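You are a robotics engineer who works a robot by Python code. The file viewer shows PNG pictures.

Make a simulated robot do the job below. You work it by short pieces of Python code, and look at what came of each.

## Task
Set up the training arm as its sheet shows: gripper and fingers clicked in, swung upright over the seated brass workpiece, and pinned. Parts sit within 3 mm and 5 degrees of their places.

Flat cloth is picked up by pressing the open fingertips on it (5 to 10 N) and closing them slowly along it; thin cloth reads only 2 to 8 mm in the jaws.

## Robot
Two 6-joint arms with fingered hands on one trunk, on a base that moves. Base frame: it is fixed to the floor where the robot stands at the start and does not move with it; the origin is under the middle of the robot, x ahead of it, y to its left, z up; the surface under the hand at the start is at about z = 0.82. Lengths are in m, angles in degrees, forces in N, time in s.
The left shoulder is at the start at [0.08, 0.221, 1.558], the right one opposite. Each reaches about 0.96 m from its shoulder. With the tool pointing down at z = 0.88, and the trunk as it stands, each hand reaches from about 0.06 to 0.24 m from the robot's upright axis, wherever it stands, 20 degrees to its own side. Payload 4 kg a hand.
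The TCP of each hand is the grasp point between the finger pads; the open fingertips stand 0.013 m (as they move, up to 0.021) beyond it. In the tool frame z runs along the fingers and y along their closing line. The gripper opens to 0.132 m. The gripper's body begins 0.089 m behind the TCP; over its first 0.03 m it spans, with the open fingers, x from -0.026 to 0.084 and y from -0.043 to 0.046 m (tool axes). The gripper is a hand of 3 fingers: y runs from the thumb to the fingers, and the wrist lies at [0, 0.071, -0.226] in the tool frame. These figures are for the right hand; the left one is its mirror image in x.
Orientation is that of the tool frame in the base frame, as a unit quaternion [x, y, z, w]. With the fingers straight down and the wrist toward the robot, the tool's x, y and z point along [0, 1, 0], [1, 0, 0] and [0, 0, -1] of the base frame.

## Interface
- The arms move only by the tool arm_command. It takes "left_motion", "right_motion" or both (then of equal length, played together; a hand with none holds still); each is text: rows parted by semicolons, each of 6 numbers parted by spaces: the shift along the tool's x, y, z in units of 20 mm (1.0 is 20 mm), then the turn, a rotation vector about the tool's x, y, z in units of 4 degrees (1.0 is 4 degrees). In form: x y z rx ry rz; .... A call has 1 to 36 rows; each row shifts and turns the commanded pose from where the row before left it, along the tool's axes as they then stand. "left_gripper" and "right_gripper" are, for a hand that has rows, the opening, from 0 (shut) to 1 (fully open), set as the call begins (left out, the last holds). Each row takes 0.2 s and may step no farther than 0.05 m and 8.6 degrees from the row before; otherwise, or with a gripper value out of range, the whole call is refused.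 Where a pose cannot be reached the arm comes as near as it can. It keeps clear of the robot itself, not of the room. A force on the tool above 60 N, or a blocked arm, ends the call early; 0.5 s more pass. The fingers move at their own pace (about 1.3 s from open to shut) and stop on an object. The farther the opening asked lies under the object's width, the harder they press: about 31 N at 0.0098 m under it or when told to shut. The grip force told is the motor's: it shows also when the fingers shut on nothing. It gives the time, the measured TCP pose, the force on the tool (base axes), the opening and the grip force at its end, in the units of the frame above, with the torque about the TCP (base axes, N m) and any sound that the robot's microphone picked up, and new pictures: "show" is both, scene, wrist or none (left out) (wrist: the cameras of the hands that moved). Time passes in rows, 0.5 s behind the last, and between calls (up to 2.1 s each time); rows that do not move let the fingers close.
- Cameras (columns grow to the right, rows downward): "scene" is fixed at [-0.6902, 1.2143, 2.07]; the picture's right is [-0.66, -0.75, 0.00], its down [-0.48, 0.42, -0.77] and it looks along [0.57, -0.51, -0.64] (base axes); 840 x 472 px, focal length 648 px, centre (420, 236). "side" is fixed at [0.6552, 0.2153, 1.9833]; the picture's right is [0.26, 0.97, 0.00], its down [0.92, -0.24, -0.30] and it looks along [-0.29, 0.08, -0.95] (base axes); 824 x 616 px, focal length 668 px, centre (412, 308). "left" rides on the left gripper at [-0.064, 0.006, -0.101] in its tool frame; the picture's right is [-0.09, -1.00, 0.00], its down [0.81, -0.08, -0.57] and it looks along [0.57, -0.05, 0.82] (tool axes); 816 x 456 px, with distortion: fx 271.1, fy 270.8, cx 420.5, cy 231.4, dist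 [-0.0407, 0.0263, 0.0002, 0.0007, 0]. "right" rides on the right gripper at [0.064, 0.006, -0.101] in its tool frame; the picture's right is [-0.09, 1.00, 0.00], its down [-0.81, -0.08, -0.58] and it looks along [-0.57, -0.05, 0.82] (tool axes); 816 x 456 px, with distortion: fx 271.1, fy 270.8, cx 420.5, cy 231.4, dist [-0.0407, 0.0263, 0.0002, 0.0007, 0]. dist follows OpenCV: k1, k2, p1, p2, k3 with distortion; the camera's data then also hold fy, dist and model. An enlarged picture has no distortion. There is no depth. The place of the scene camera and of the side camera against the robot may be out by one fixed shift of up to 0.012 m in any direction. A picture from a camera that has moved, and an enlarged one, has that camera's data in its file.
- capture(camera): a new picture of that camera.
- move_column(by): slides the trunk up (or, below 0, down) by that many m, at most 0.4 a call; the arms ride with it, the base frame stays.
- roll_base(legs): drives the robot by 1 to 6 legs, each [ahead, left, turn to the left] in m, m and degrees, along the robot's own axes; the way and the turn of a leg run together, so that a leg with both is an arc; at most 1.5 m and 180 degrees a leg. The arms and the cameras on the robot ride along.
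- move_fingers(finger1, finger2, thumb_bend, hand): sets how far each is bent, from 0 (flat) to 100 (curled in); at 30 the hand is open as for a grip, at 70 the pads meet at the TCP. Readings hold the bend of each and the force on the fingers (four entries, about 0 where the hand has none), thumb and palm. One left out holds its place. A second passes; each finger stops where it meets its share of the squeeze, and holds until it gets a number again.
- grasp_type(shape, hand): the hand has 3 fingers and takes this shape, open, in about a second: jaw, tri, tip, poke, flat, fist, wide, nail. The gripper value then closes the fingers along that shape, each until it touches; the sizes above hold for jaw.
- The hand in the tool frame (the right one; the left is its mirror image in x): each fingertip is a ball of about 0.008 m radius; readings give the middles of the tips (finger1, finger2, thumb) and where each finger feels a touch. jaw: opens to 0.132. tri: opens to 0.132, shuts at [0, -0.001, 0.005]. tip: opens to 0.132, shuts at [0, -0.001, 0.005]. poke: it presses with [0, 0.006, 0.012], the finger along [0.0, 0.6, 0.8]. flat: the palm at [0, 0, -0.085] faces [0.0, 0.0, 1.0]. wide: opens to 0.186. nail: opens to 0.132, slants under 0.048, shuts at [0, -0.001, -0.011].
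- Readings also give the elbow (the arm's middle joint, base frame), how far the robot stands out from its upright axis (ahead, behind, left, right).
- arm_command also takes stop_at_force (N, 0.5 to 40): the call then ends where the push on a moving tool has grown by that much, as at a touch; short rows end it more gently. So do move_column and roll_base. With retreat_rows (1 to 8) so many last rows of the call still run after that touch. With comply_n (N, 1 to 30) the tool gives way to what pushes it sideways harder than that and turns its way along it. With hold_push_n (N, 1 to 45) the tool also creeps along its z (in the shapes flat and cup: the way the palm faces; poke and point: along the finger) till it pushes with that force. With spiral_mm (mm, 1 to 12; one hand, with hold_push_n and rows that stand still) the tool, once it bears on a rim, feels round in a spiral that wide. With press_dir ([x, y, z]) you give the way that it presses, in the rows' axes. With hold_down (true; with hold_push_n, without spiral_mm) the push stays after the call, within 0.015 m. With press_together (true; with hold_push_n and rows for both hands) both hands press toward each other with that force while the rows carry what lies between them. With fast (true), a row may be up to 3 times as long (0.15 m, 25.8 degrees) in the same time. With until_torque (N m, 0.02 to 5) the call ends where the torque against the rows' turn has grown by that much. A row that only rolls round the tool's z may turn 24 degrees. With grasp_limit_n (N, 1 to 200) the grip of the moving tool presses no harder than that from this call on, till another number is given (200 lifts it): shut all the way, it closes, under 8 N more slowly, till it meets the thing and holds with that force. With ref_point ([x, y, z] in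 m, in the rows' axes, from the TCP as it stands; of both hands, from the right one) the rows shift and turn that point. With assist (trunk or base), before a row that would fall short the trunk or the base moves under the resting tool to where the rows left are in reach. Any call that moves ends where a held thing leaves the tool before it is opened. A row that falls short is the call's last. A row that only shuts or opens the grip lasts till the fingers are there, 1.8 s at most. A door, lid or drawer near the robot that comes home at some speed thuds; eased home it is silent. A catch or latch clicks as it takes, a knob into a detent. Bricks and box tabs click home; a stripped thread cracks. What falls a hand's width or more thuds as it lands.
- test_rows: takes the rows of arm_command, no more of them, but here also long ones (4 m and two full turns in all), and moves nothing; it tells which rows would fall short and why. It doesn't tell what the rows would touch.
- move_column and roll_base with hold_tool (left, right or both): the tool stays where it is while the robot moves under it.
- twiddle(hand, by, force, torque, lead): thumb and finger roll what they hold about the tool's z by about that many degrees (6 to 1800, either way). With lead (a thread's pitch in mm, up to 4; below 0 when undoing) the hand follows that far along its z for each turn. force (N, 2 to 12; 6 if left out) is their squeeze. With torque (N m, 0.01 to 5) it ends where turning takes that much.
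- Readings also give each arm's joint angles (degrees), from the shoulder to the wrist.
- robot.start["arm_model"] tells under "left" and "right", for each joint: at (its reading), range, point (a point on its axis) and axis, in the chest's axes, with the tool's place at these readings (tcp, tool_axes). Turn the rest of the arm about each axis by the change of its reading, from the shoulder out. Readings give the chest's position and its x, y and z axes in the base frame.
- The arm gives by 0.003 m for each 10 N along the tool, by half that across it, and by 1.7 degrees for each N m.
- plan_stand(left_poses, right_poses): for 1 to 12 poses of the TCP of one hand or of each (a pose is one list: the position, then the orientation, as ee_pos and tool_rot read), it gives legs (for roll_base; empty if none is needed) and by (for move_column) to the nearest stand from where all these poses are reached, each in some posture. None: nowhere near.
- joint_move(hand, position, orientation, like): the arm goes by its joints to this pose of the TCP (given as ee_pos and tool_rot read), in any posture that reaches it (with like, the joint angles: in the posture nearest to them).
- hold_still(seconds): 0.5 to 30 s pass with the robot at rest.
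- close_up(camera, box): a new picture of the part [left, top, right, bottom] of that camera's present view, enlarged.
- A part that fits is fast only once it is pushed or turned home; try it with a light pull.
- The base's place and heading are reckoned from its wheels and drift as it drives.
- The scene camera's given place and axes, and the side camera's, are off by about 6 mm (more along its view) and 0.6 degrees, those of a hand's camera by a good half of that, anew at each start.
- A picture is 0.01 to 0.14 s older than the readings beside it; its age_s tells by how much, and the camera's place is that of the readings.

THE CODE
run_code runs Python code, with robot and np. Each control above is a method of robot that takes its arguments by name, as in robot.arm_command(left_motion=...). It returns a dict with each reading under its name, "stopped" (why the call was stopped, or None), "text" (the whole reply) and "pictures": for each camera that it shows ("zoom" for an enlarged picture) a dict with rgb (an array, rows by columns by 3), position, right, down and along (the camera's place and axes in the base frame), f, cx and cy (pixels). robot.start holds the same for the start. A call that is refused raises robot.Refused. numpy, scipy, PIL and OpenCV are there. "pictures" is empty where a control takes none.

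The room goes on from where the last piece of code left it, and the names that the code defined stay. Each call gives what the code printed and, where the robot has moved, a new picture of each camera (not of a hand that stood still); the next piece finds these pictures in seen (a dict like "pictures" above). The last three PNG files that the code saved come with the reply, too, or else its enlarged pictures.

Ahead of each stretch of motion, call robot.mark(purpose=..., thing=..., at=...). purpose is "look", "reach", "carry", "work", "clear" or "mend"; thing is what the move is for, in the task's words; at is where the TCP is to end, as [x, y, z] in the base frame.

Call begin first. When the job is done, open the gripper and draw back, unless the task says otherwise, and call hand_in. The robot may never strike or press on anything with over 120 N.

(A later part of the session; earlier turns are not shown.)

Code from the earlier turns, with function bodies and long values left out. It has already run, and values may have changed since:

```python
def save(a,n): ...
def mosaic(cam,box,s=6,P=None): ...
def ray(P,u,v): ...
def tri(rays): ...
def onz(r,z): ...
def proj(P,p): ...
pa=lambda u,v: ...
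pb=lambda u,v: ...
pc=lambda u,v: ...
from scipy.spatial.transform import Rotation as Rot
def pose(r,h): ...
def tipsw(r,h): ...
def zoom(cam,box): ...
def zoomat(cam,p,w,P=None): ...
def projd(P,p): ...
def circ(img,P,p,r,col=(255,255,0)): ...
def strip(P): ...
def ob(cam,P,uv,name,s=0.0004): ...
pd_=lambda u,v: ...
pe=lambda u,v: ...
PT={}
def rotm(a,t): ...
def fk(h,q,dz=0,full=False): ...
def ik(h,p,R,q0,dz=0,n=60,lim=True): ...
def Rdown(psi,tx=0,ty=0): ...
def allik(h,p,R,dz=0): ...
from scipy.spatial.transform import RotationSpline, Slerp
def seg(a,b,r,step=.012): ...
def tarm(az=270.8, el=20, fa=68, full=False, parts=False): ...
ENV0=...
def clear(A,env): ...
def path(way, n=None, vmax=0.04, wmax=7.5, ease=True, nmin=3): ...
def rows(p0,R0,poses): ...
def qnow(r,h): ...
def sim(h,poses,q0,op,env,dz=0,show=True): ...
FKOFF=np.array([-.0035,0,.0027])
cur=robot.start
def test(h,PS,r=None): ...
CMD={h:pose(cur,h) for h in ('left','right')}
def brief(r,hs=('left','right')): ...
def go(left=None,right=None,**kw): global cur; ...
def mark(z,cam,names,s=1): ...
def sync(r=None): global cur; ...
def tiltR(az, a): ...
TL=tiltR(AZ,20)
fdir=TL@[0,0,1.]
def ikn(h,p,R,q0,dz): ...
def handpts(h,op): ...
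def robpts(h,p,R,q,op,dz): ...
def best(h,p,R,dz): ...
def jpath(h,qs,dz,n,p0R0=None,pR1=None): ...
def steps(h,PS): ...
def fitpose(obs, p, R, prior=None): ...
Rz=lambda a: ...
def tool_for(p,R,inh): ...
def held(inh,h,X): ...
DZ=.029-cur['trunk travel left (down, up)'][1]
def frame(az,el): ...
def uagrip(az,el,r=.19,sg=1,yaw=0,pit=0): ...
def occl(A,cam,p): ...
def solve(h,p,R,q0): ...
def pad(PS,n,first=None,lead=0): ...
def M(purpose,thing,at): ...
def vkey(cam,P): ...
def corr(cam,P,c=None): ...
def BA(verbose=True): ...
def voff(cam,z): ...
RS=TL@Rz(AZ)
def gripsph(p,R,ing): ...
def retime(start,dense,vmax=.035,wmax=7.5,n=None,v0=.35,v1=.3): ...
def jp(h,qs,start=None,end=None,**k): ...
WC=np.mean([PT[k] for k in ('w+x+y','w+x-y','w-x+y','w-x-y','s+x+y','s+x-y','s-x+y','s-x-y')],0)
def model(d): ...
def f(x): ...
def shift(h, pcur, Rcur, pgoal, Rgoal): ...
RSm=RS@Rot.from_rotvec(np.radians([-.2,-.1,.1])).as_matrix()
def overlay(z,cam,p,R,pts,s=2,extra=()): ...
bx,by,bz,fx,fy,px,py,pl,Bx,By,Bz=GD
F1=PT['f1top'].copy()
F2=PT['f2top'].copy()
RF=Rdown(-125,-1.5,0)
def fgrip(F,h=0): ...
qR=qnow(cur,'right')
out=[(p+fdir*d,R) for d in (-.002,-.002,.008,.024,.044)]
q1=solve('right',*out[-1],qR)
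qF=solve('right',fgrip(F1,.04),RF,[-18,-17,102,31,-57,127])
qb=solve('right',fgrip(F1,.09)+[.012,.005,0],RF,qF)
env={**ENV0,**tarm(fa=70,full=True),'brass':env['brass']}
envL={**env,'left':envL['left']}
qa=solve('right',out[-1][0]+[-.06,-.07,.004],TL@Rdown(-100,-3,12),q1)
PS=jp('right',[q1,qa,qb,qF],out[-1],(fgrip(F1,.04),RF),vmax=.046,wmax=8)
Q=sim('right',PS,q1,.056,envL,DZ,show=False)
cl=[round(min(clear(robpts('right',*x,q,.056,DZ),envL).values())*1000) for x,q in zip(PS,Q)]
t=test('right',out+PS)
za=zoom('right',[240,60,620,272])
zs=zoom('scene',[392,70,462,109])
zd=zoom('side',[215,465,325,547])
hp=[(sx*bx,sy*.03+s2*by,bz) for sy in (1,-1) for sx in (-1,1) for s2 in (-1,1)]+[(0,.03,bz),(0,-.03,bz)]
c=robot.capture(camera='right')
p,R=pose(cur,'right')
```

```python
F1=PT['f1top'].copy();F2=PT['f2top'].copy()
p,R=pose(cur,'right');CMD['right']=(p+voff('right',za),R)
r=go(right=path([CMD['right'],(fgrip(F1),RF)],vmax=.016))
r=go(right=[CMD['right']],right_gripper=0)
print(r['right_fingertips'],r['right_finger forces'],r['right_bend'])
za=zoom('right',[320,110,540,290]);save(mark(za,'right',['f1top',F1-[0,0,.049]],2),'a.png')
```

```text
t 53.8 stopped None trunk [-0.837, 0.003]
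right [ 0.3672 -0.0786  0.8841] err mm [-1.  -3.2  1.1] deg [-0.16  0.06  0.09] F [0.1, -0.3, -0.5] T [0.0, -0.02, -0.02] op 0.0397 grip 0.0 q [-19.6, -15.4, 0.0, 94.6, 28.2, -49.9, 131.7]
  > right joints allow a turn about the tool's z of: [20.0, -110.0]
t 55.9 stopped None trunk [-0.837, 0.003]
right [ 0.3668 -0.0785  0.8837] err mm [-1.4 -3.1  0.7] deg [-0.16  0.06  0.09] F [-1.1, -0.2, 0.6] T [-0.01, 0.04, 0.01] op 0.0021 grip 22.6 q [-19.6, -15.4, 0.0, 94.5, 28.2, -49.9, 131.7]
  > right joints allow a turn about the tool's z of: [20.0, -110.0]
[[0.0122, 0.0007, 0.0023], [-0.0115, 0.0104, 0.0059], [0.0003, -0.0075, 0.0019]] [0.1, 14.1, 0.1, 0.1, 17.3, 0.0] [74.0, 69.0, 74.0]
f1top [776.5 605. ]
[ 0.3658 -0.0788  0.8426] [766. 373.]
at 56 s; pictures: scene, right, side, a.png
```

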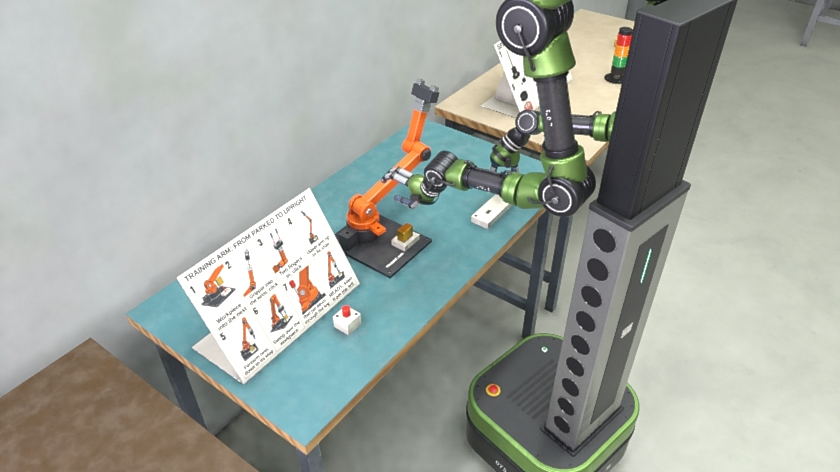

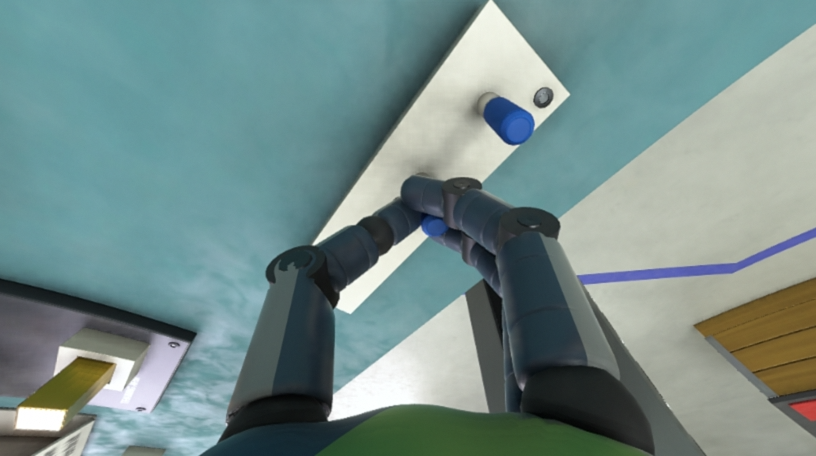

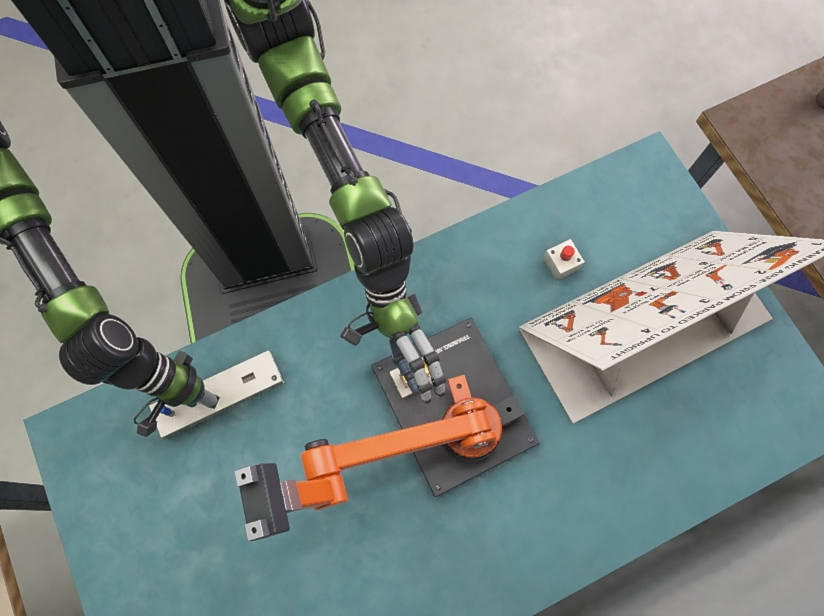

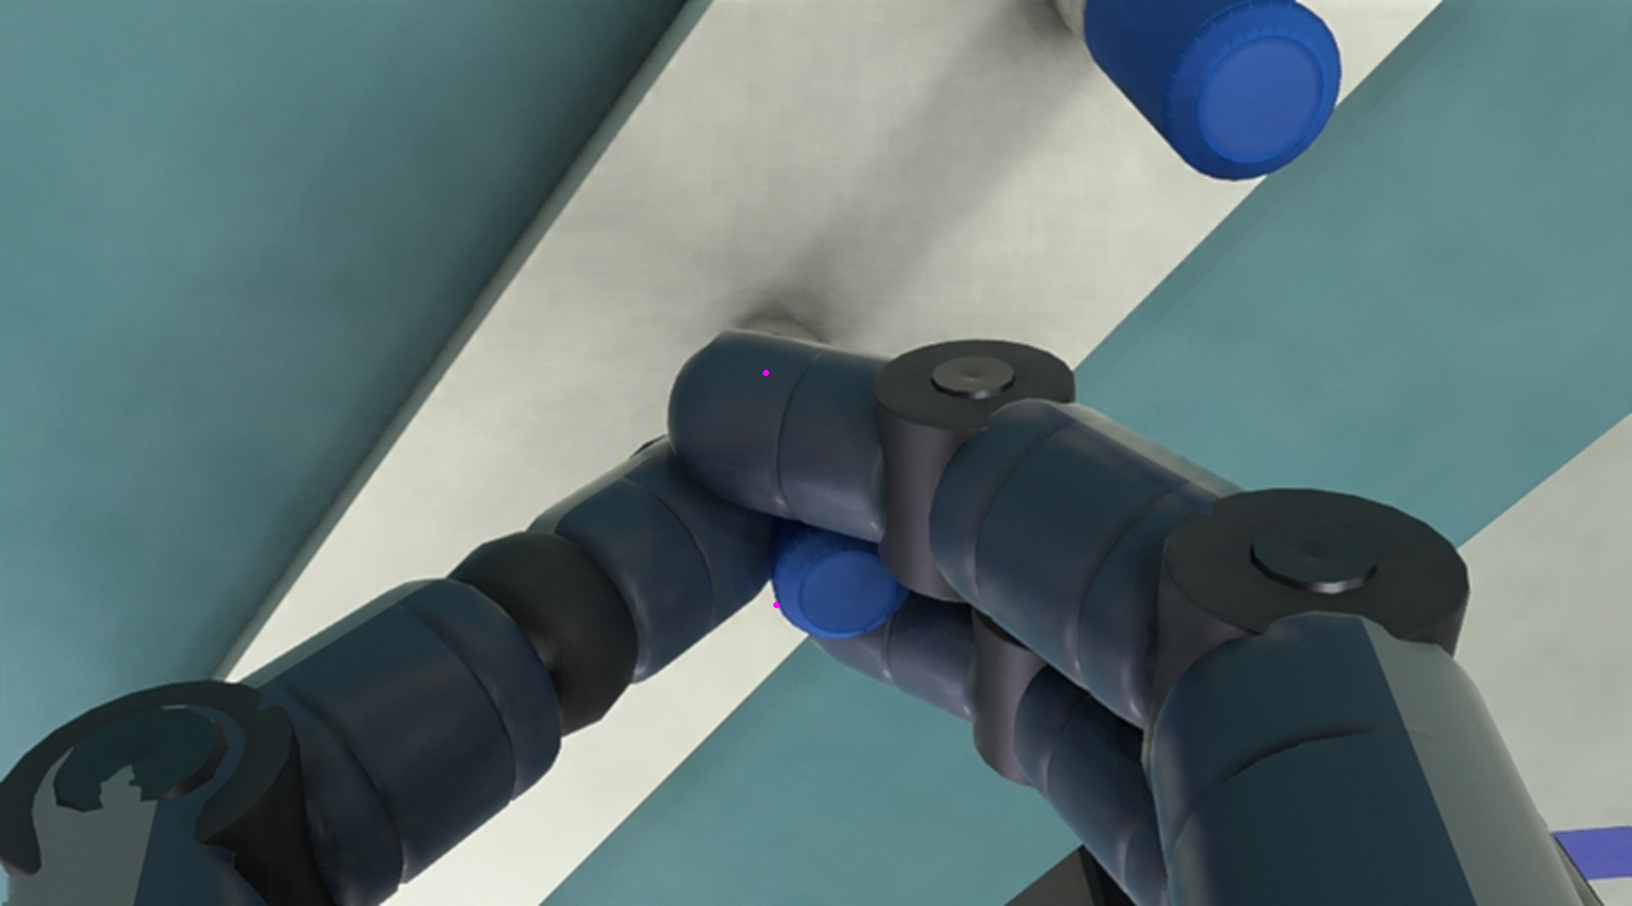

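```python
M('mend','finger',fgrip(F1))
p,R=CMD['right'];CMD['right']=(p+[-.0012,-.0031,.0009],R)
tg=F1+[0,0,-.013]-RF@np.array([0,.0045,.0045])
r=go(right=[CMD['right'],((CMD['right'][0]+tg)/2,RF),(tg,RF)],right_gripper=.2)
za=zoom('right',[320,110,540,290]);p,R=pose(cur,'right')
save(mark(za,'right',['f1top',F1-[0,0,.049],p+R@[0,.0045,.0045]+[0,0,.013]],2),'a.png');print(r['right_fingertips'],R.T@(F1-[0,0,.013]-p))
```

```text
t 57.8 stopped None trunk [-0.837, 0.003]
right [ 0.3708 -0.0752  0.8836] err mm [ 2.4 -0.2  0.6] deg [-0.02  0.13  0.09] F [0.1, 0.5, 0.3] T [0.01, -0.01, 0.03] op 0.0259 grip 0.1 q [-20.0, -15.0, 0.0, 94.2, 27.9, -49.7, 132.2]
  > right joints allow a turn about the tool's z of: [20.0, -120.0]
f1top [821.1 579.1]
[ 0.3658 -0.0788  0.8426] [799.4 352.1]
[ 0.3681 -0.079   0.8922] [806.7 565. ]
[[0.0119, 0.0224, 0.0059], [-0.0124, 0.0196, 0.005], [-0.0002, -0.0217, 0.0041]] [-0.002   0.0057  0.0051]
at 58 s; pictures: scene, right, side, a.png
```

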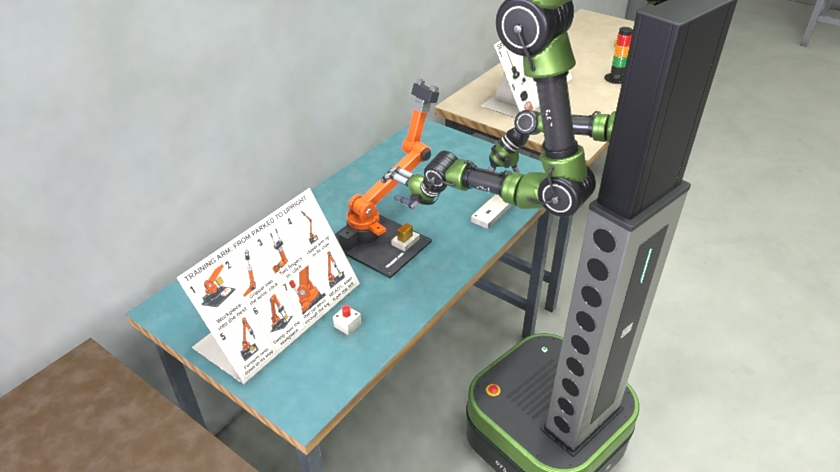

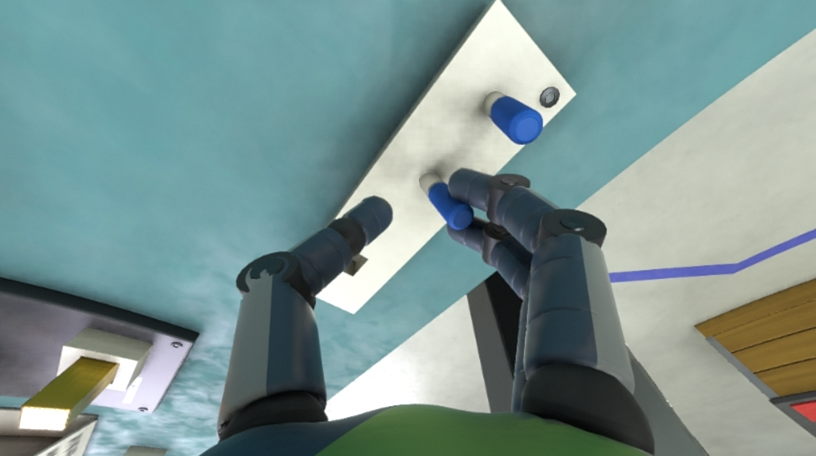

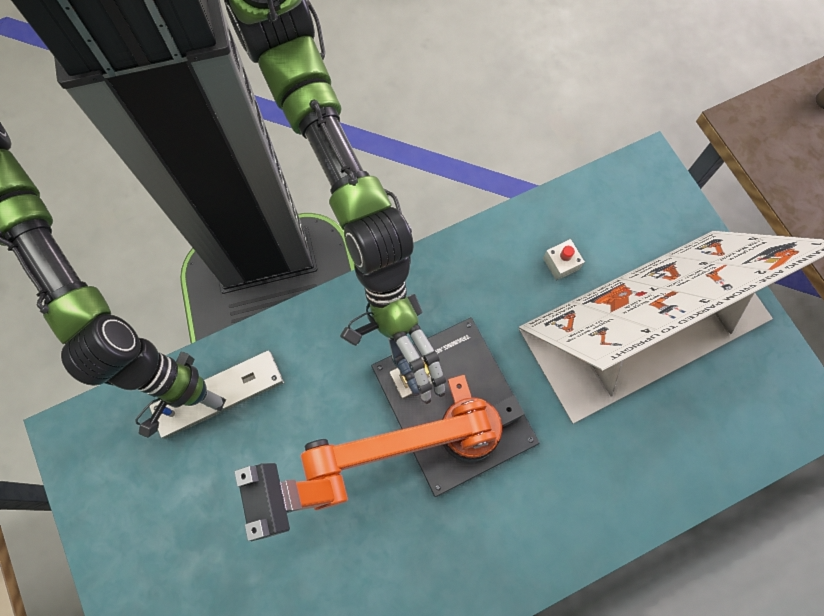

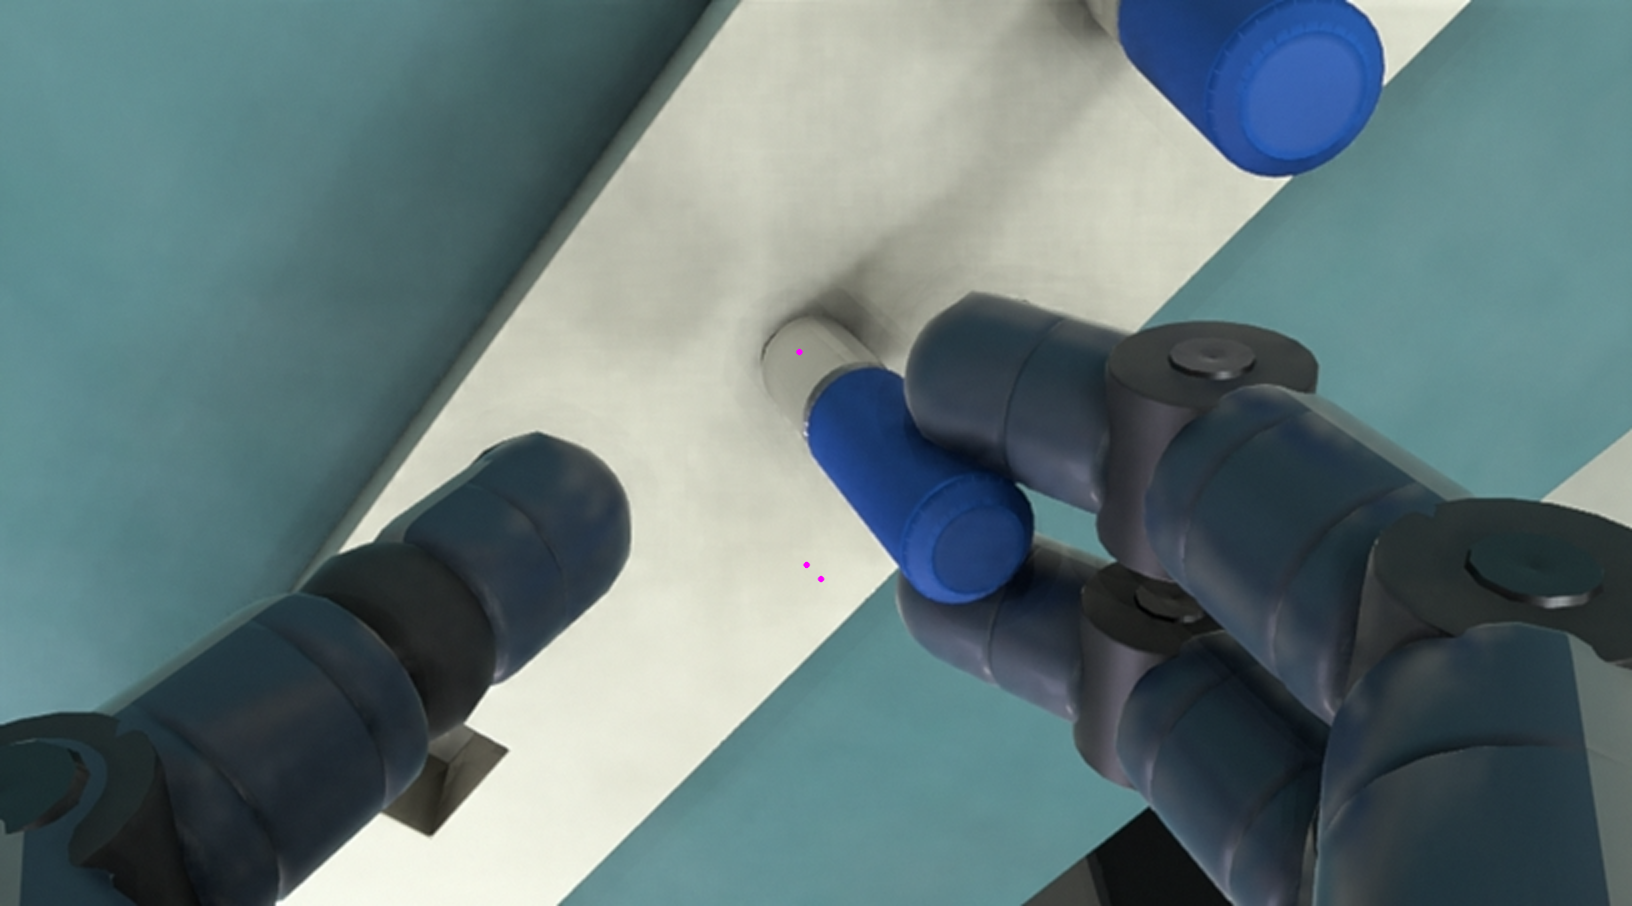

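```python
Q=corr('right',za);print(proj(Q,PT['f2top'])*2,'seen (1305,97)')
d2=onz(ray(Q,1305/2,97/2),F2[2])-F2;print('f2 seen minus model',d2*1000)
p,R=pose(cur,'right');p=p-d2*.7;dlt=tg-p;print(dlt*1000)
t2=(CMD['right'][0]+dlt*np.array([.8,.8,0]),RF)
r=go(right=[t2]*5,right_gripper=.012)
za=zoom('right',[320,110,540,290]);p,R=pose(cur,'right')
save(mark(za,'right',['f1top',F1-[0,0,.049],'f2top'],2),'a.png');print(r['right_fingertips'],r['right_finger forces'],r['right_bend'],R.T@(F1-[0,0,.013]-p))
```

```text
[1314.2792   78.369 ] seen (1305,97)
f2 seen minus model [-0.7532  1.1192  0.    ]
[-2.8895  0.9825 -0.6039]
t 59.5 stopped None trunk [-0.837, 0.003]
right [ 0.3684 -0.0737  0.8823] err mm [ 2.3  0.5 -0.7] deg [-0.16  0.06  0.09] F [0.7, -0.4, 0.2] T [0.0, 0.0, 0.0] op 0.0024 grip 29.5 q [-20.5, -15.3, 0.0, 94.3, 27.7, -49.4, 132.6]
  > right joints allow a turn about the tool's z of: [20.0, -120.0]
f1top [810.3 571. ]
[ 0.3658 -0.0788  0.8426] [791.2 345.2]
f2top [1303.4   67.3]
[[0.012, 0.0151, 0.005], [-0.0116, -0.0002, 0.0026], [0.0005, -0.0025, 0.0003]] [12.4, 0.0, 0.1, 0.0, 21.6, 0.0] [66.0, 74.0, 74.0] [0.0008 0.0056 0.0038]
at 59 s; pictures: scene, right, side, a.png
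```

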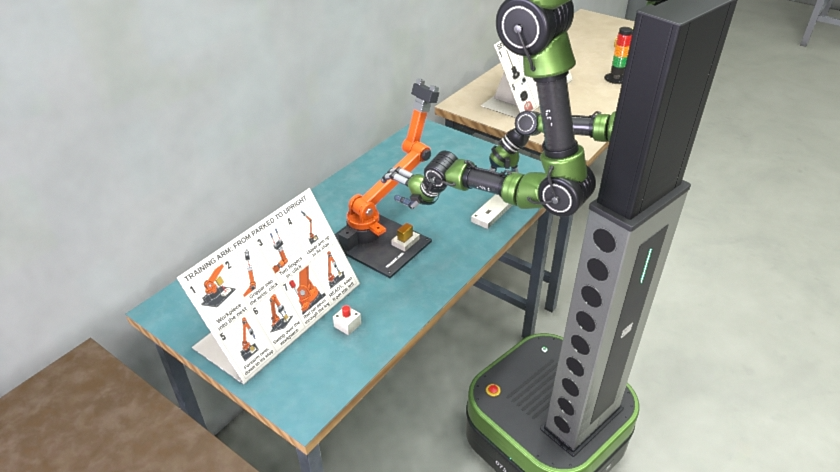

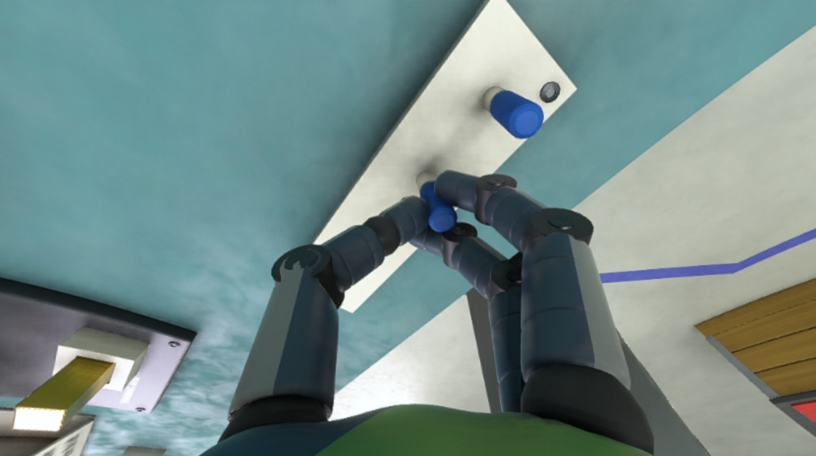

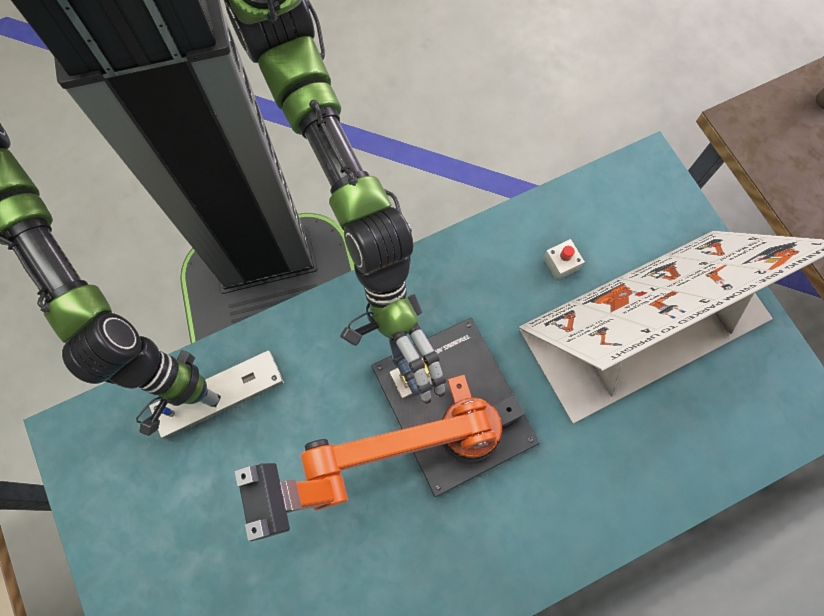

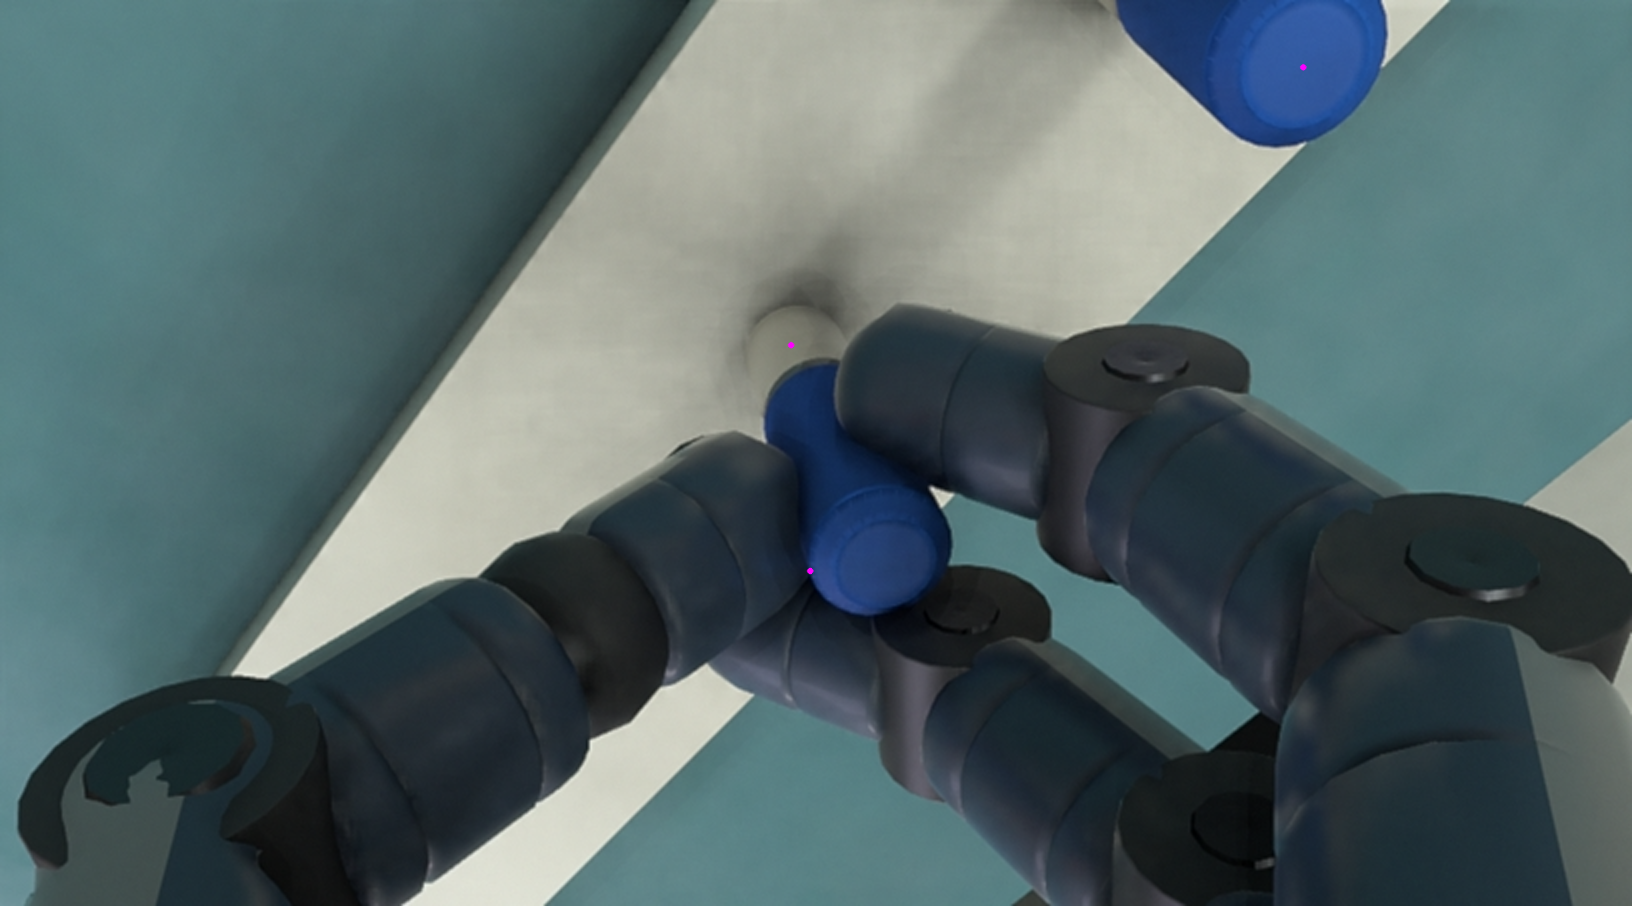

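```python
Q=corr('right',za);top=onz(ray(Q,884/2,560/2),F1[2]);base=F1-[0,0,.049];p,R=pose(cur,'right')
ax=(top-base)/np.linalg.norm(top-base);inf=(R.T@(base-p),R.T@ax);print(inf,np.degrees(np.arccos(ax[2])))
def align(a,b):
    c=np.cross(a,b);s=np.linalg.norm(c);return Rot.from_rotvec(c/max(s,1e-9)*np.arctan2(s,a@b)).as_matrix()
def tool_axis(pt,axis,inf,Rn):
    R=align(Rn@inf[1],axis)@Rn;return pt-R@inf[0],R
CMD['right']=(CMD['right'][0]+[.0015,.0003,0],CMD['right'][1])
fd=RSm[:,2];HF=PT['hF'].copy();HN=PT['hN'].copy()
pI,RI=tool_axis(HF+fd*.028,fd,inf,TL@Rdown(-118))
p,R=CMD['right'];qR=qnow(cur,'right');lift=[(p+[0,0,z],R) for z in (.004,.012,.026)]
q1=solve('right',*lift[-1],qR);qI=solve('right',pI,RI,[-13,29,107,44,-92,157]);print(q1,qI)
qa=solve('right',pI+[-.03,-.045,.002],RI,qI);qb=solve('right',p+[.02,.005,.09],R,q1)
PS=lift+jp('right',[q1,qb,qa,qI],lift[-1],(pI,RI),v0=.55,v1=.2,vmax=.044,wmax=8)
envL.pop('f1',None);env.pop('f1',None)
Qs=sim('right',PS,qR,.005,envL,DZ)
def fsph(p,R,inf): b=p+R@inf[0];a=R@inf[1];return seg(b-a*.008,b+a*.045,.0065)
print([round(min(clear(fsph(p,R,inf),envL).values())*1000) for p,R in PS],steps('right',PS),test('right',PS))
A=robpts('right',pI,RI,qI,.005,DZ);print([round(occl(A,c,HF+fd*k),3) for c in('scene','side') for k in (0,.016,.03)])
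```

```text
(array([0.0007, 0.0045, 0.0398]), array([ 0.0115,  0.1633, -0.9865])) 7.757990024646058
[-20.6416 -16.6273 100.2165  25.9877 -53.2527 135.5916] [-15.8676  35.468   92.8183  38.3628 -94.2593 151.5304]
0 [ 0.368 -0.074  0.887] [-21 -16  96  27 -50 134] err 0.0 f2 19
1 [ 0.368 -0.074  0.895] [-21 -16  97  27 -51 134] err 0.0 f2 23
2 [ 0.368 -0.074  0.909] [-21 -17 100  26 -53 136] err 0.0 f2 31
3 [ 0.375 -0.072  0.931] [-21 -16 104  25 -56 137] err 0.0 f2 44
4 [ 0.387 -0.069  0.964] [-20 -15 108  24 -61 139] err 0.0 f2 72
5 [ 0.395 -0.063  0.989] [-19 -11 109  24 -70 143] err 0.0 f2 97
6 [ 0.418 -0.05   1.018] [-18  -6 109  27 -76 145] err 0.0 gr 96
7 [ 0.443 -0.04   1.049] [-17  -1 108  29 -81 147] err 0.0 gr 69
8 [ 0.467 -0.032  1.081] [-16   4 108  31 -85 148] err 0.0 gr 41
9 [ 0.491 -0.025  1.115] [-15   9 107  34 -89 149] err 0.0 gr 8
10 [ 0.514 -0.021  1.149] [-14  14 107  36 -92 150] err 0.0 blk -3
11 [ 0.535 -0.018  1.185] [-13  19 106  38 -95 151] err 0.0 blk 15
12 [ 0.556 -0.016  1.221] [-12  23 105  39 -98 151] err 0.0 blk 35
13 [ 0.577 -0.014  1.256] [-12  28 103  41 -99 152] err 0.0 blk 58
14 [0.602 0.002 1.279] [-13  33  99  40 -98 152] err 0.0 blk 64
15 [0.615 0.026 1.273] [-15  35  94  39 -95 152] err 0.0 blk 51
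16 [0.619 0.033 1.27 ] [-16  35  93  38 -94 152] err 0.0 blk 48
[37, 38, 40, 42, 53, 74, 108, 145, 127, 97, 71, 51, 35, 40, 36, 13, 8] (np.float64(0.04159381028779207), np.float64(5.190165404467204)) every row is in reach
[0.05, 0.035, 0.022, 0.007, 0.002, -0.002]
at 59 s; pictures: scene, side
```

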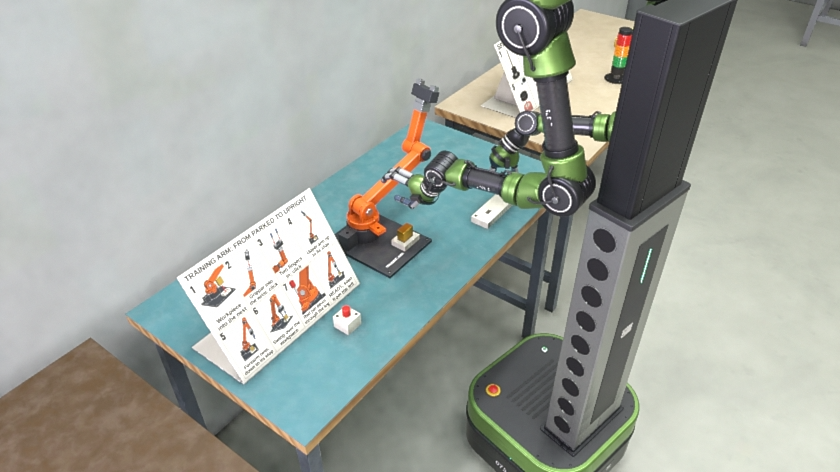

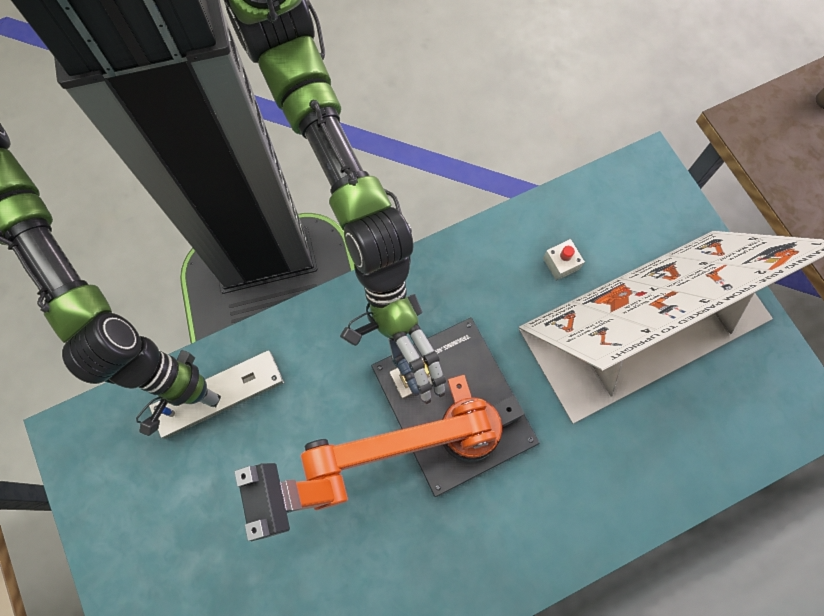

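```python
pI,RI=tool_axis(HF+fd*.028,fd,inf,TL@Rdown(-127));qI=solve('right',pI,RI,qI)
qa=solve('right',pI+[-.035,-.055,.0],RI,qI);qb=solve('right',p+[.015,-.002,.09],R,q1)
qc=solve('right',np.array([.485,-.07,1.15]),Slerp([0,1],Rot.from_matrix([R,RI]))(.6).as_matrix(),(qa+qb)/2)
PS=lift+jp('right',[q1,qb,qc,qa,qI],lift[-1],(pI,RI),v0=.55,v1=.18,vmax=.043,wmax=8)
def check(h,PS,op,envX,q0=None,extra=None):
    Qs=sim(h,PS,qnow(cur,h) if q0 is None else q0,op,envX,DZ,show=False)
    cl=[round(min(clear(robpts(h,*x,q,op,DZ),envX).values())*1000) for x,q in zip(PS,Qs)]
    p0,R0=CMD[h];t=robot.test_rows(**{h+'_motion':rows(p0,R0,PS)})['text'].split('\n')[0]
    Qs=np.array(Qs);print('clear',cl,'\nq',Qs.min(0).round(),Qs.max(0).round(),np.round(steps(h,PS),3),t);return cl,'short' not in t
cl,ok=check('right',PS,.005,envL);c2=[round(min(clear(fsph(*x,inf),envL).values())*1000) for x in PS];print(c2)
A=robpts('right',pI,RI,qI,.005,DZ);print([round(occl(A,c,HF+fd*k),3) for c in('scene','side') for k in (0,.016,.03)])
if ok and min(cl)>=18 and min(c2[:-2])>20:
    M('carry','finger',pI-fd*.028);r=go(right=PS);print(r['right_fingertips'],r['right_finger forces'])
    za=zoom('right',[340,110,520,260]);zs=zoom('scene',[395,55,465,94]);zd=zoom('side',[190,495,290,570])
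    pp=[HF,HF+fd*.028,HF+fd*.077]
    save(mark(za,'right',pp,2),'a.png');save(mark(zs,'scene',pp,2),'b.png');save(mark(zd,'side',pp,2),'c.png')
```

```text
clear [19, 23, 31, 41, 66, 94, 125, 106, 79, 60, 51, 49, 58, 64, 73, 60, 50, 48] 
q [-21. -17.  93.  24. -99. 134.] [-10.  35. 118.  37. -50. 159.] [0.039 3.276] every row is in reach
[37, 38, 40, 41, 47, 66, 96, 129, 165, 144, 122, 96, 71, 57, 53, 31, 12, 8]
[0.05, 0.035, 0.021, 0.011, 0.005, 0.001]
t 63.7 stopped None trunk [-0.837, 0.003]
right [0.6207 0.0336 1.2716] err mm [0.6 1.  1.5] deg [ 0.25 -0.19  0.23] F [0.1, -0.4, -0.5] T [-0.01, 0.01, -0.01] op 0.0023 grip 31.5 q [-16.2, 35.4, 0.0, 93.1, 34.2, -92.3, 159.2]
  > right joints allow a turn about the tool's z of: [10.0, -60.0]
[[0.0119, 0.0136, 0.0039], [-0.0122, -0.0011, 0.0022], [0.0003, -0.0046, 0.0016]] [15.9, 0.0, 0.0, 0.0, 25.9, 0.1]
[0.6139 0.0463 1.2044] [771.8 306.3]
[0.6141 0.0368 1.2307] [817.  401.8]
[0.6145 0.0201 1.2768] [937.6 656.4]
[0.6139 0.0463 1.2044] [621.9 591. ]
[0.6141 0.0368 1.2307] [678.  367.4]
[0.6145 0.0201 1.2768] [777.8 -30.7]
[0.6139 0.0463 1.2044] [1051.3  583. ]
[0.6141 0.0368 1.2307] [815.9 631.7]
[0.6145 0.0201 1.2768] [359.8 726. ]
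at 64 s; pictures: scene, right, side, a.png, b.png, c.png
```

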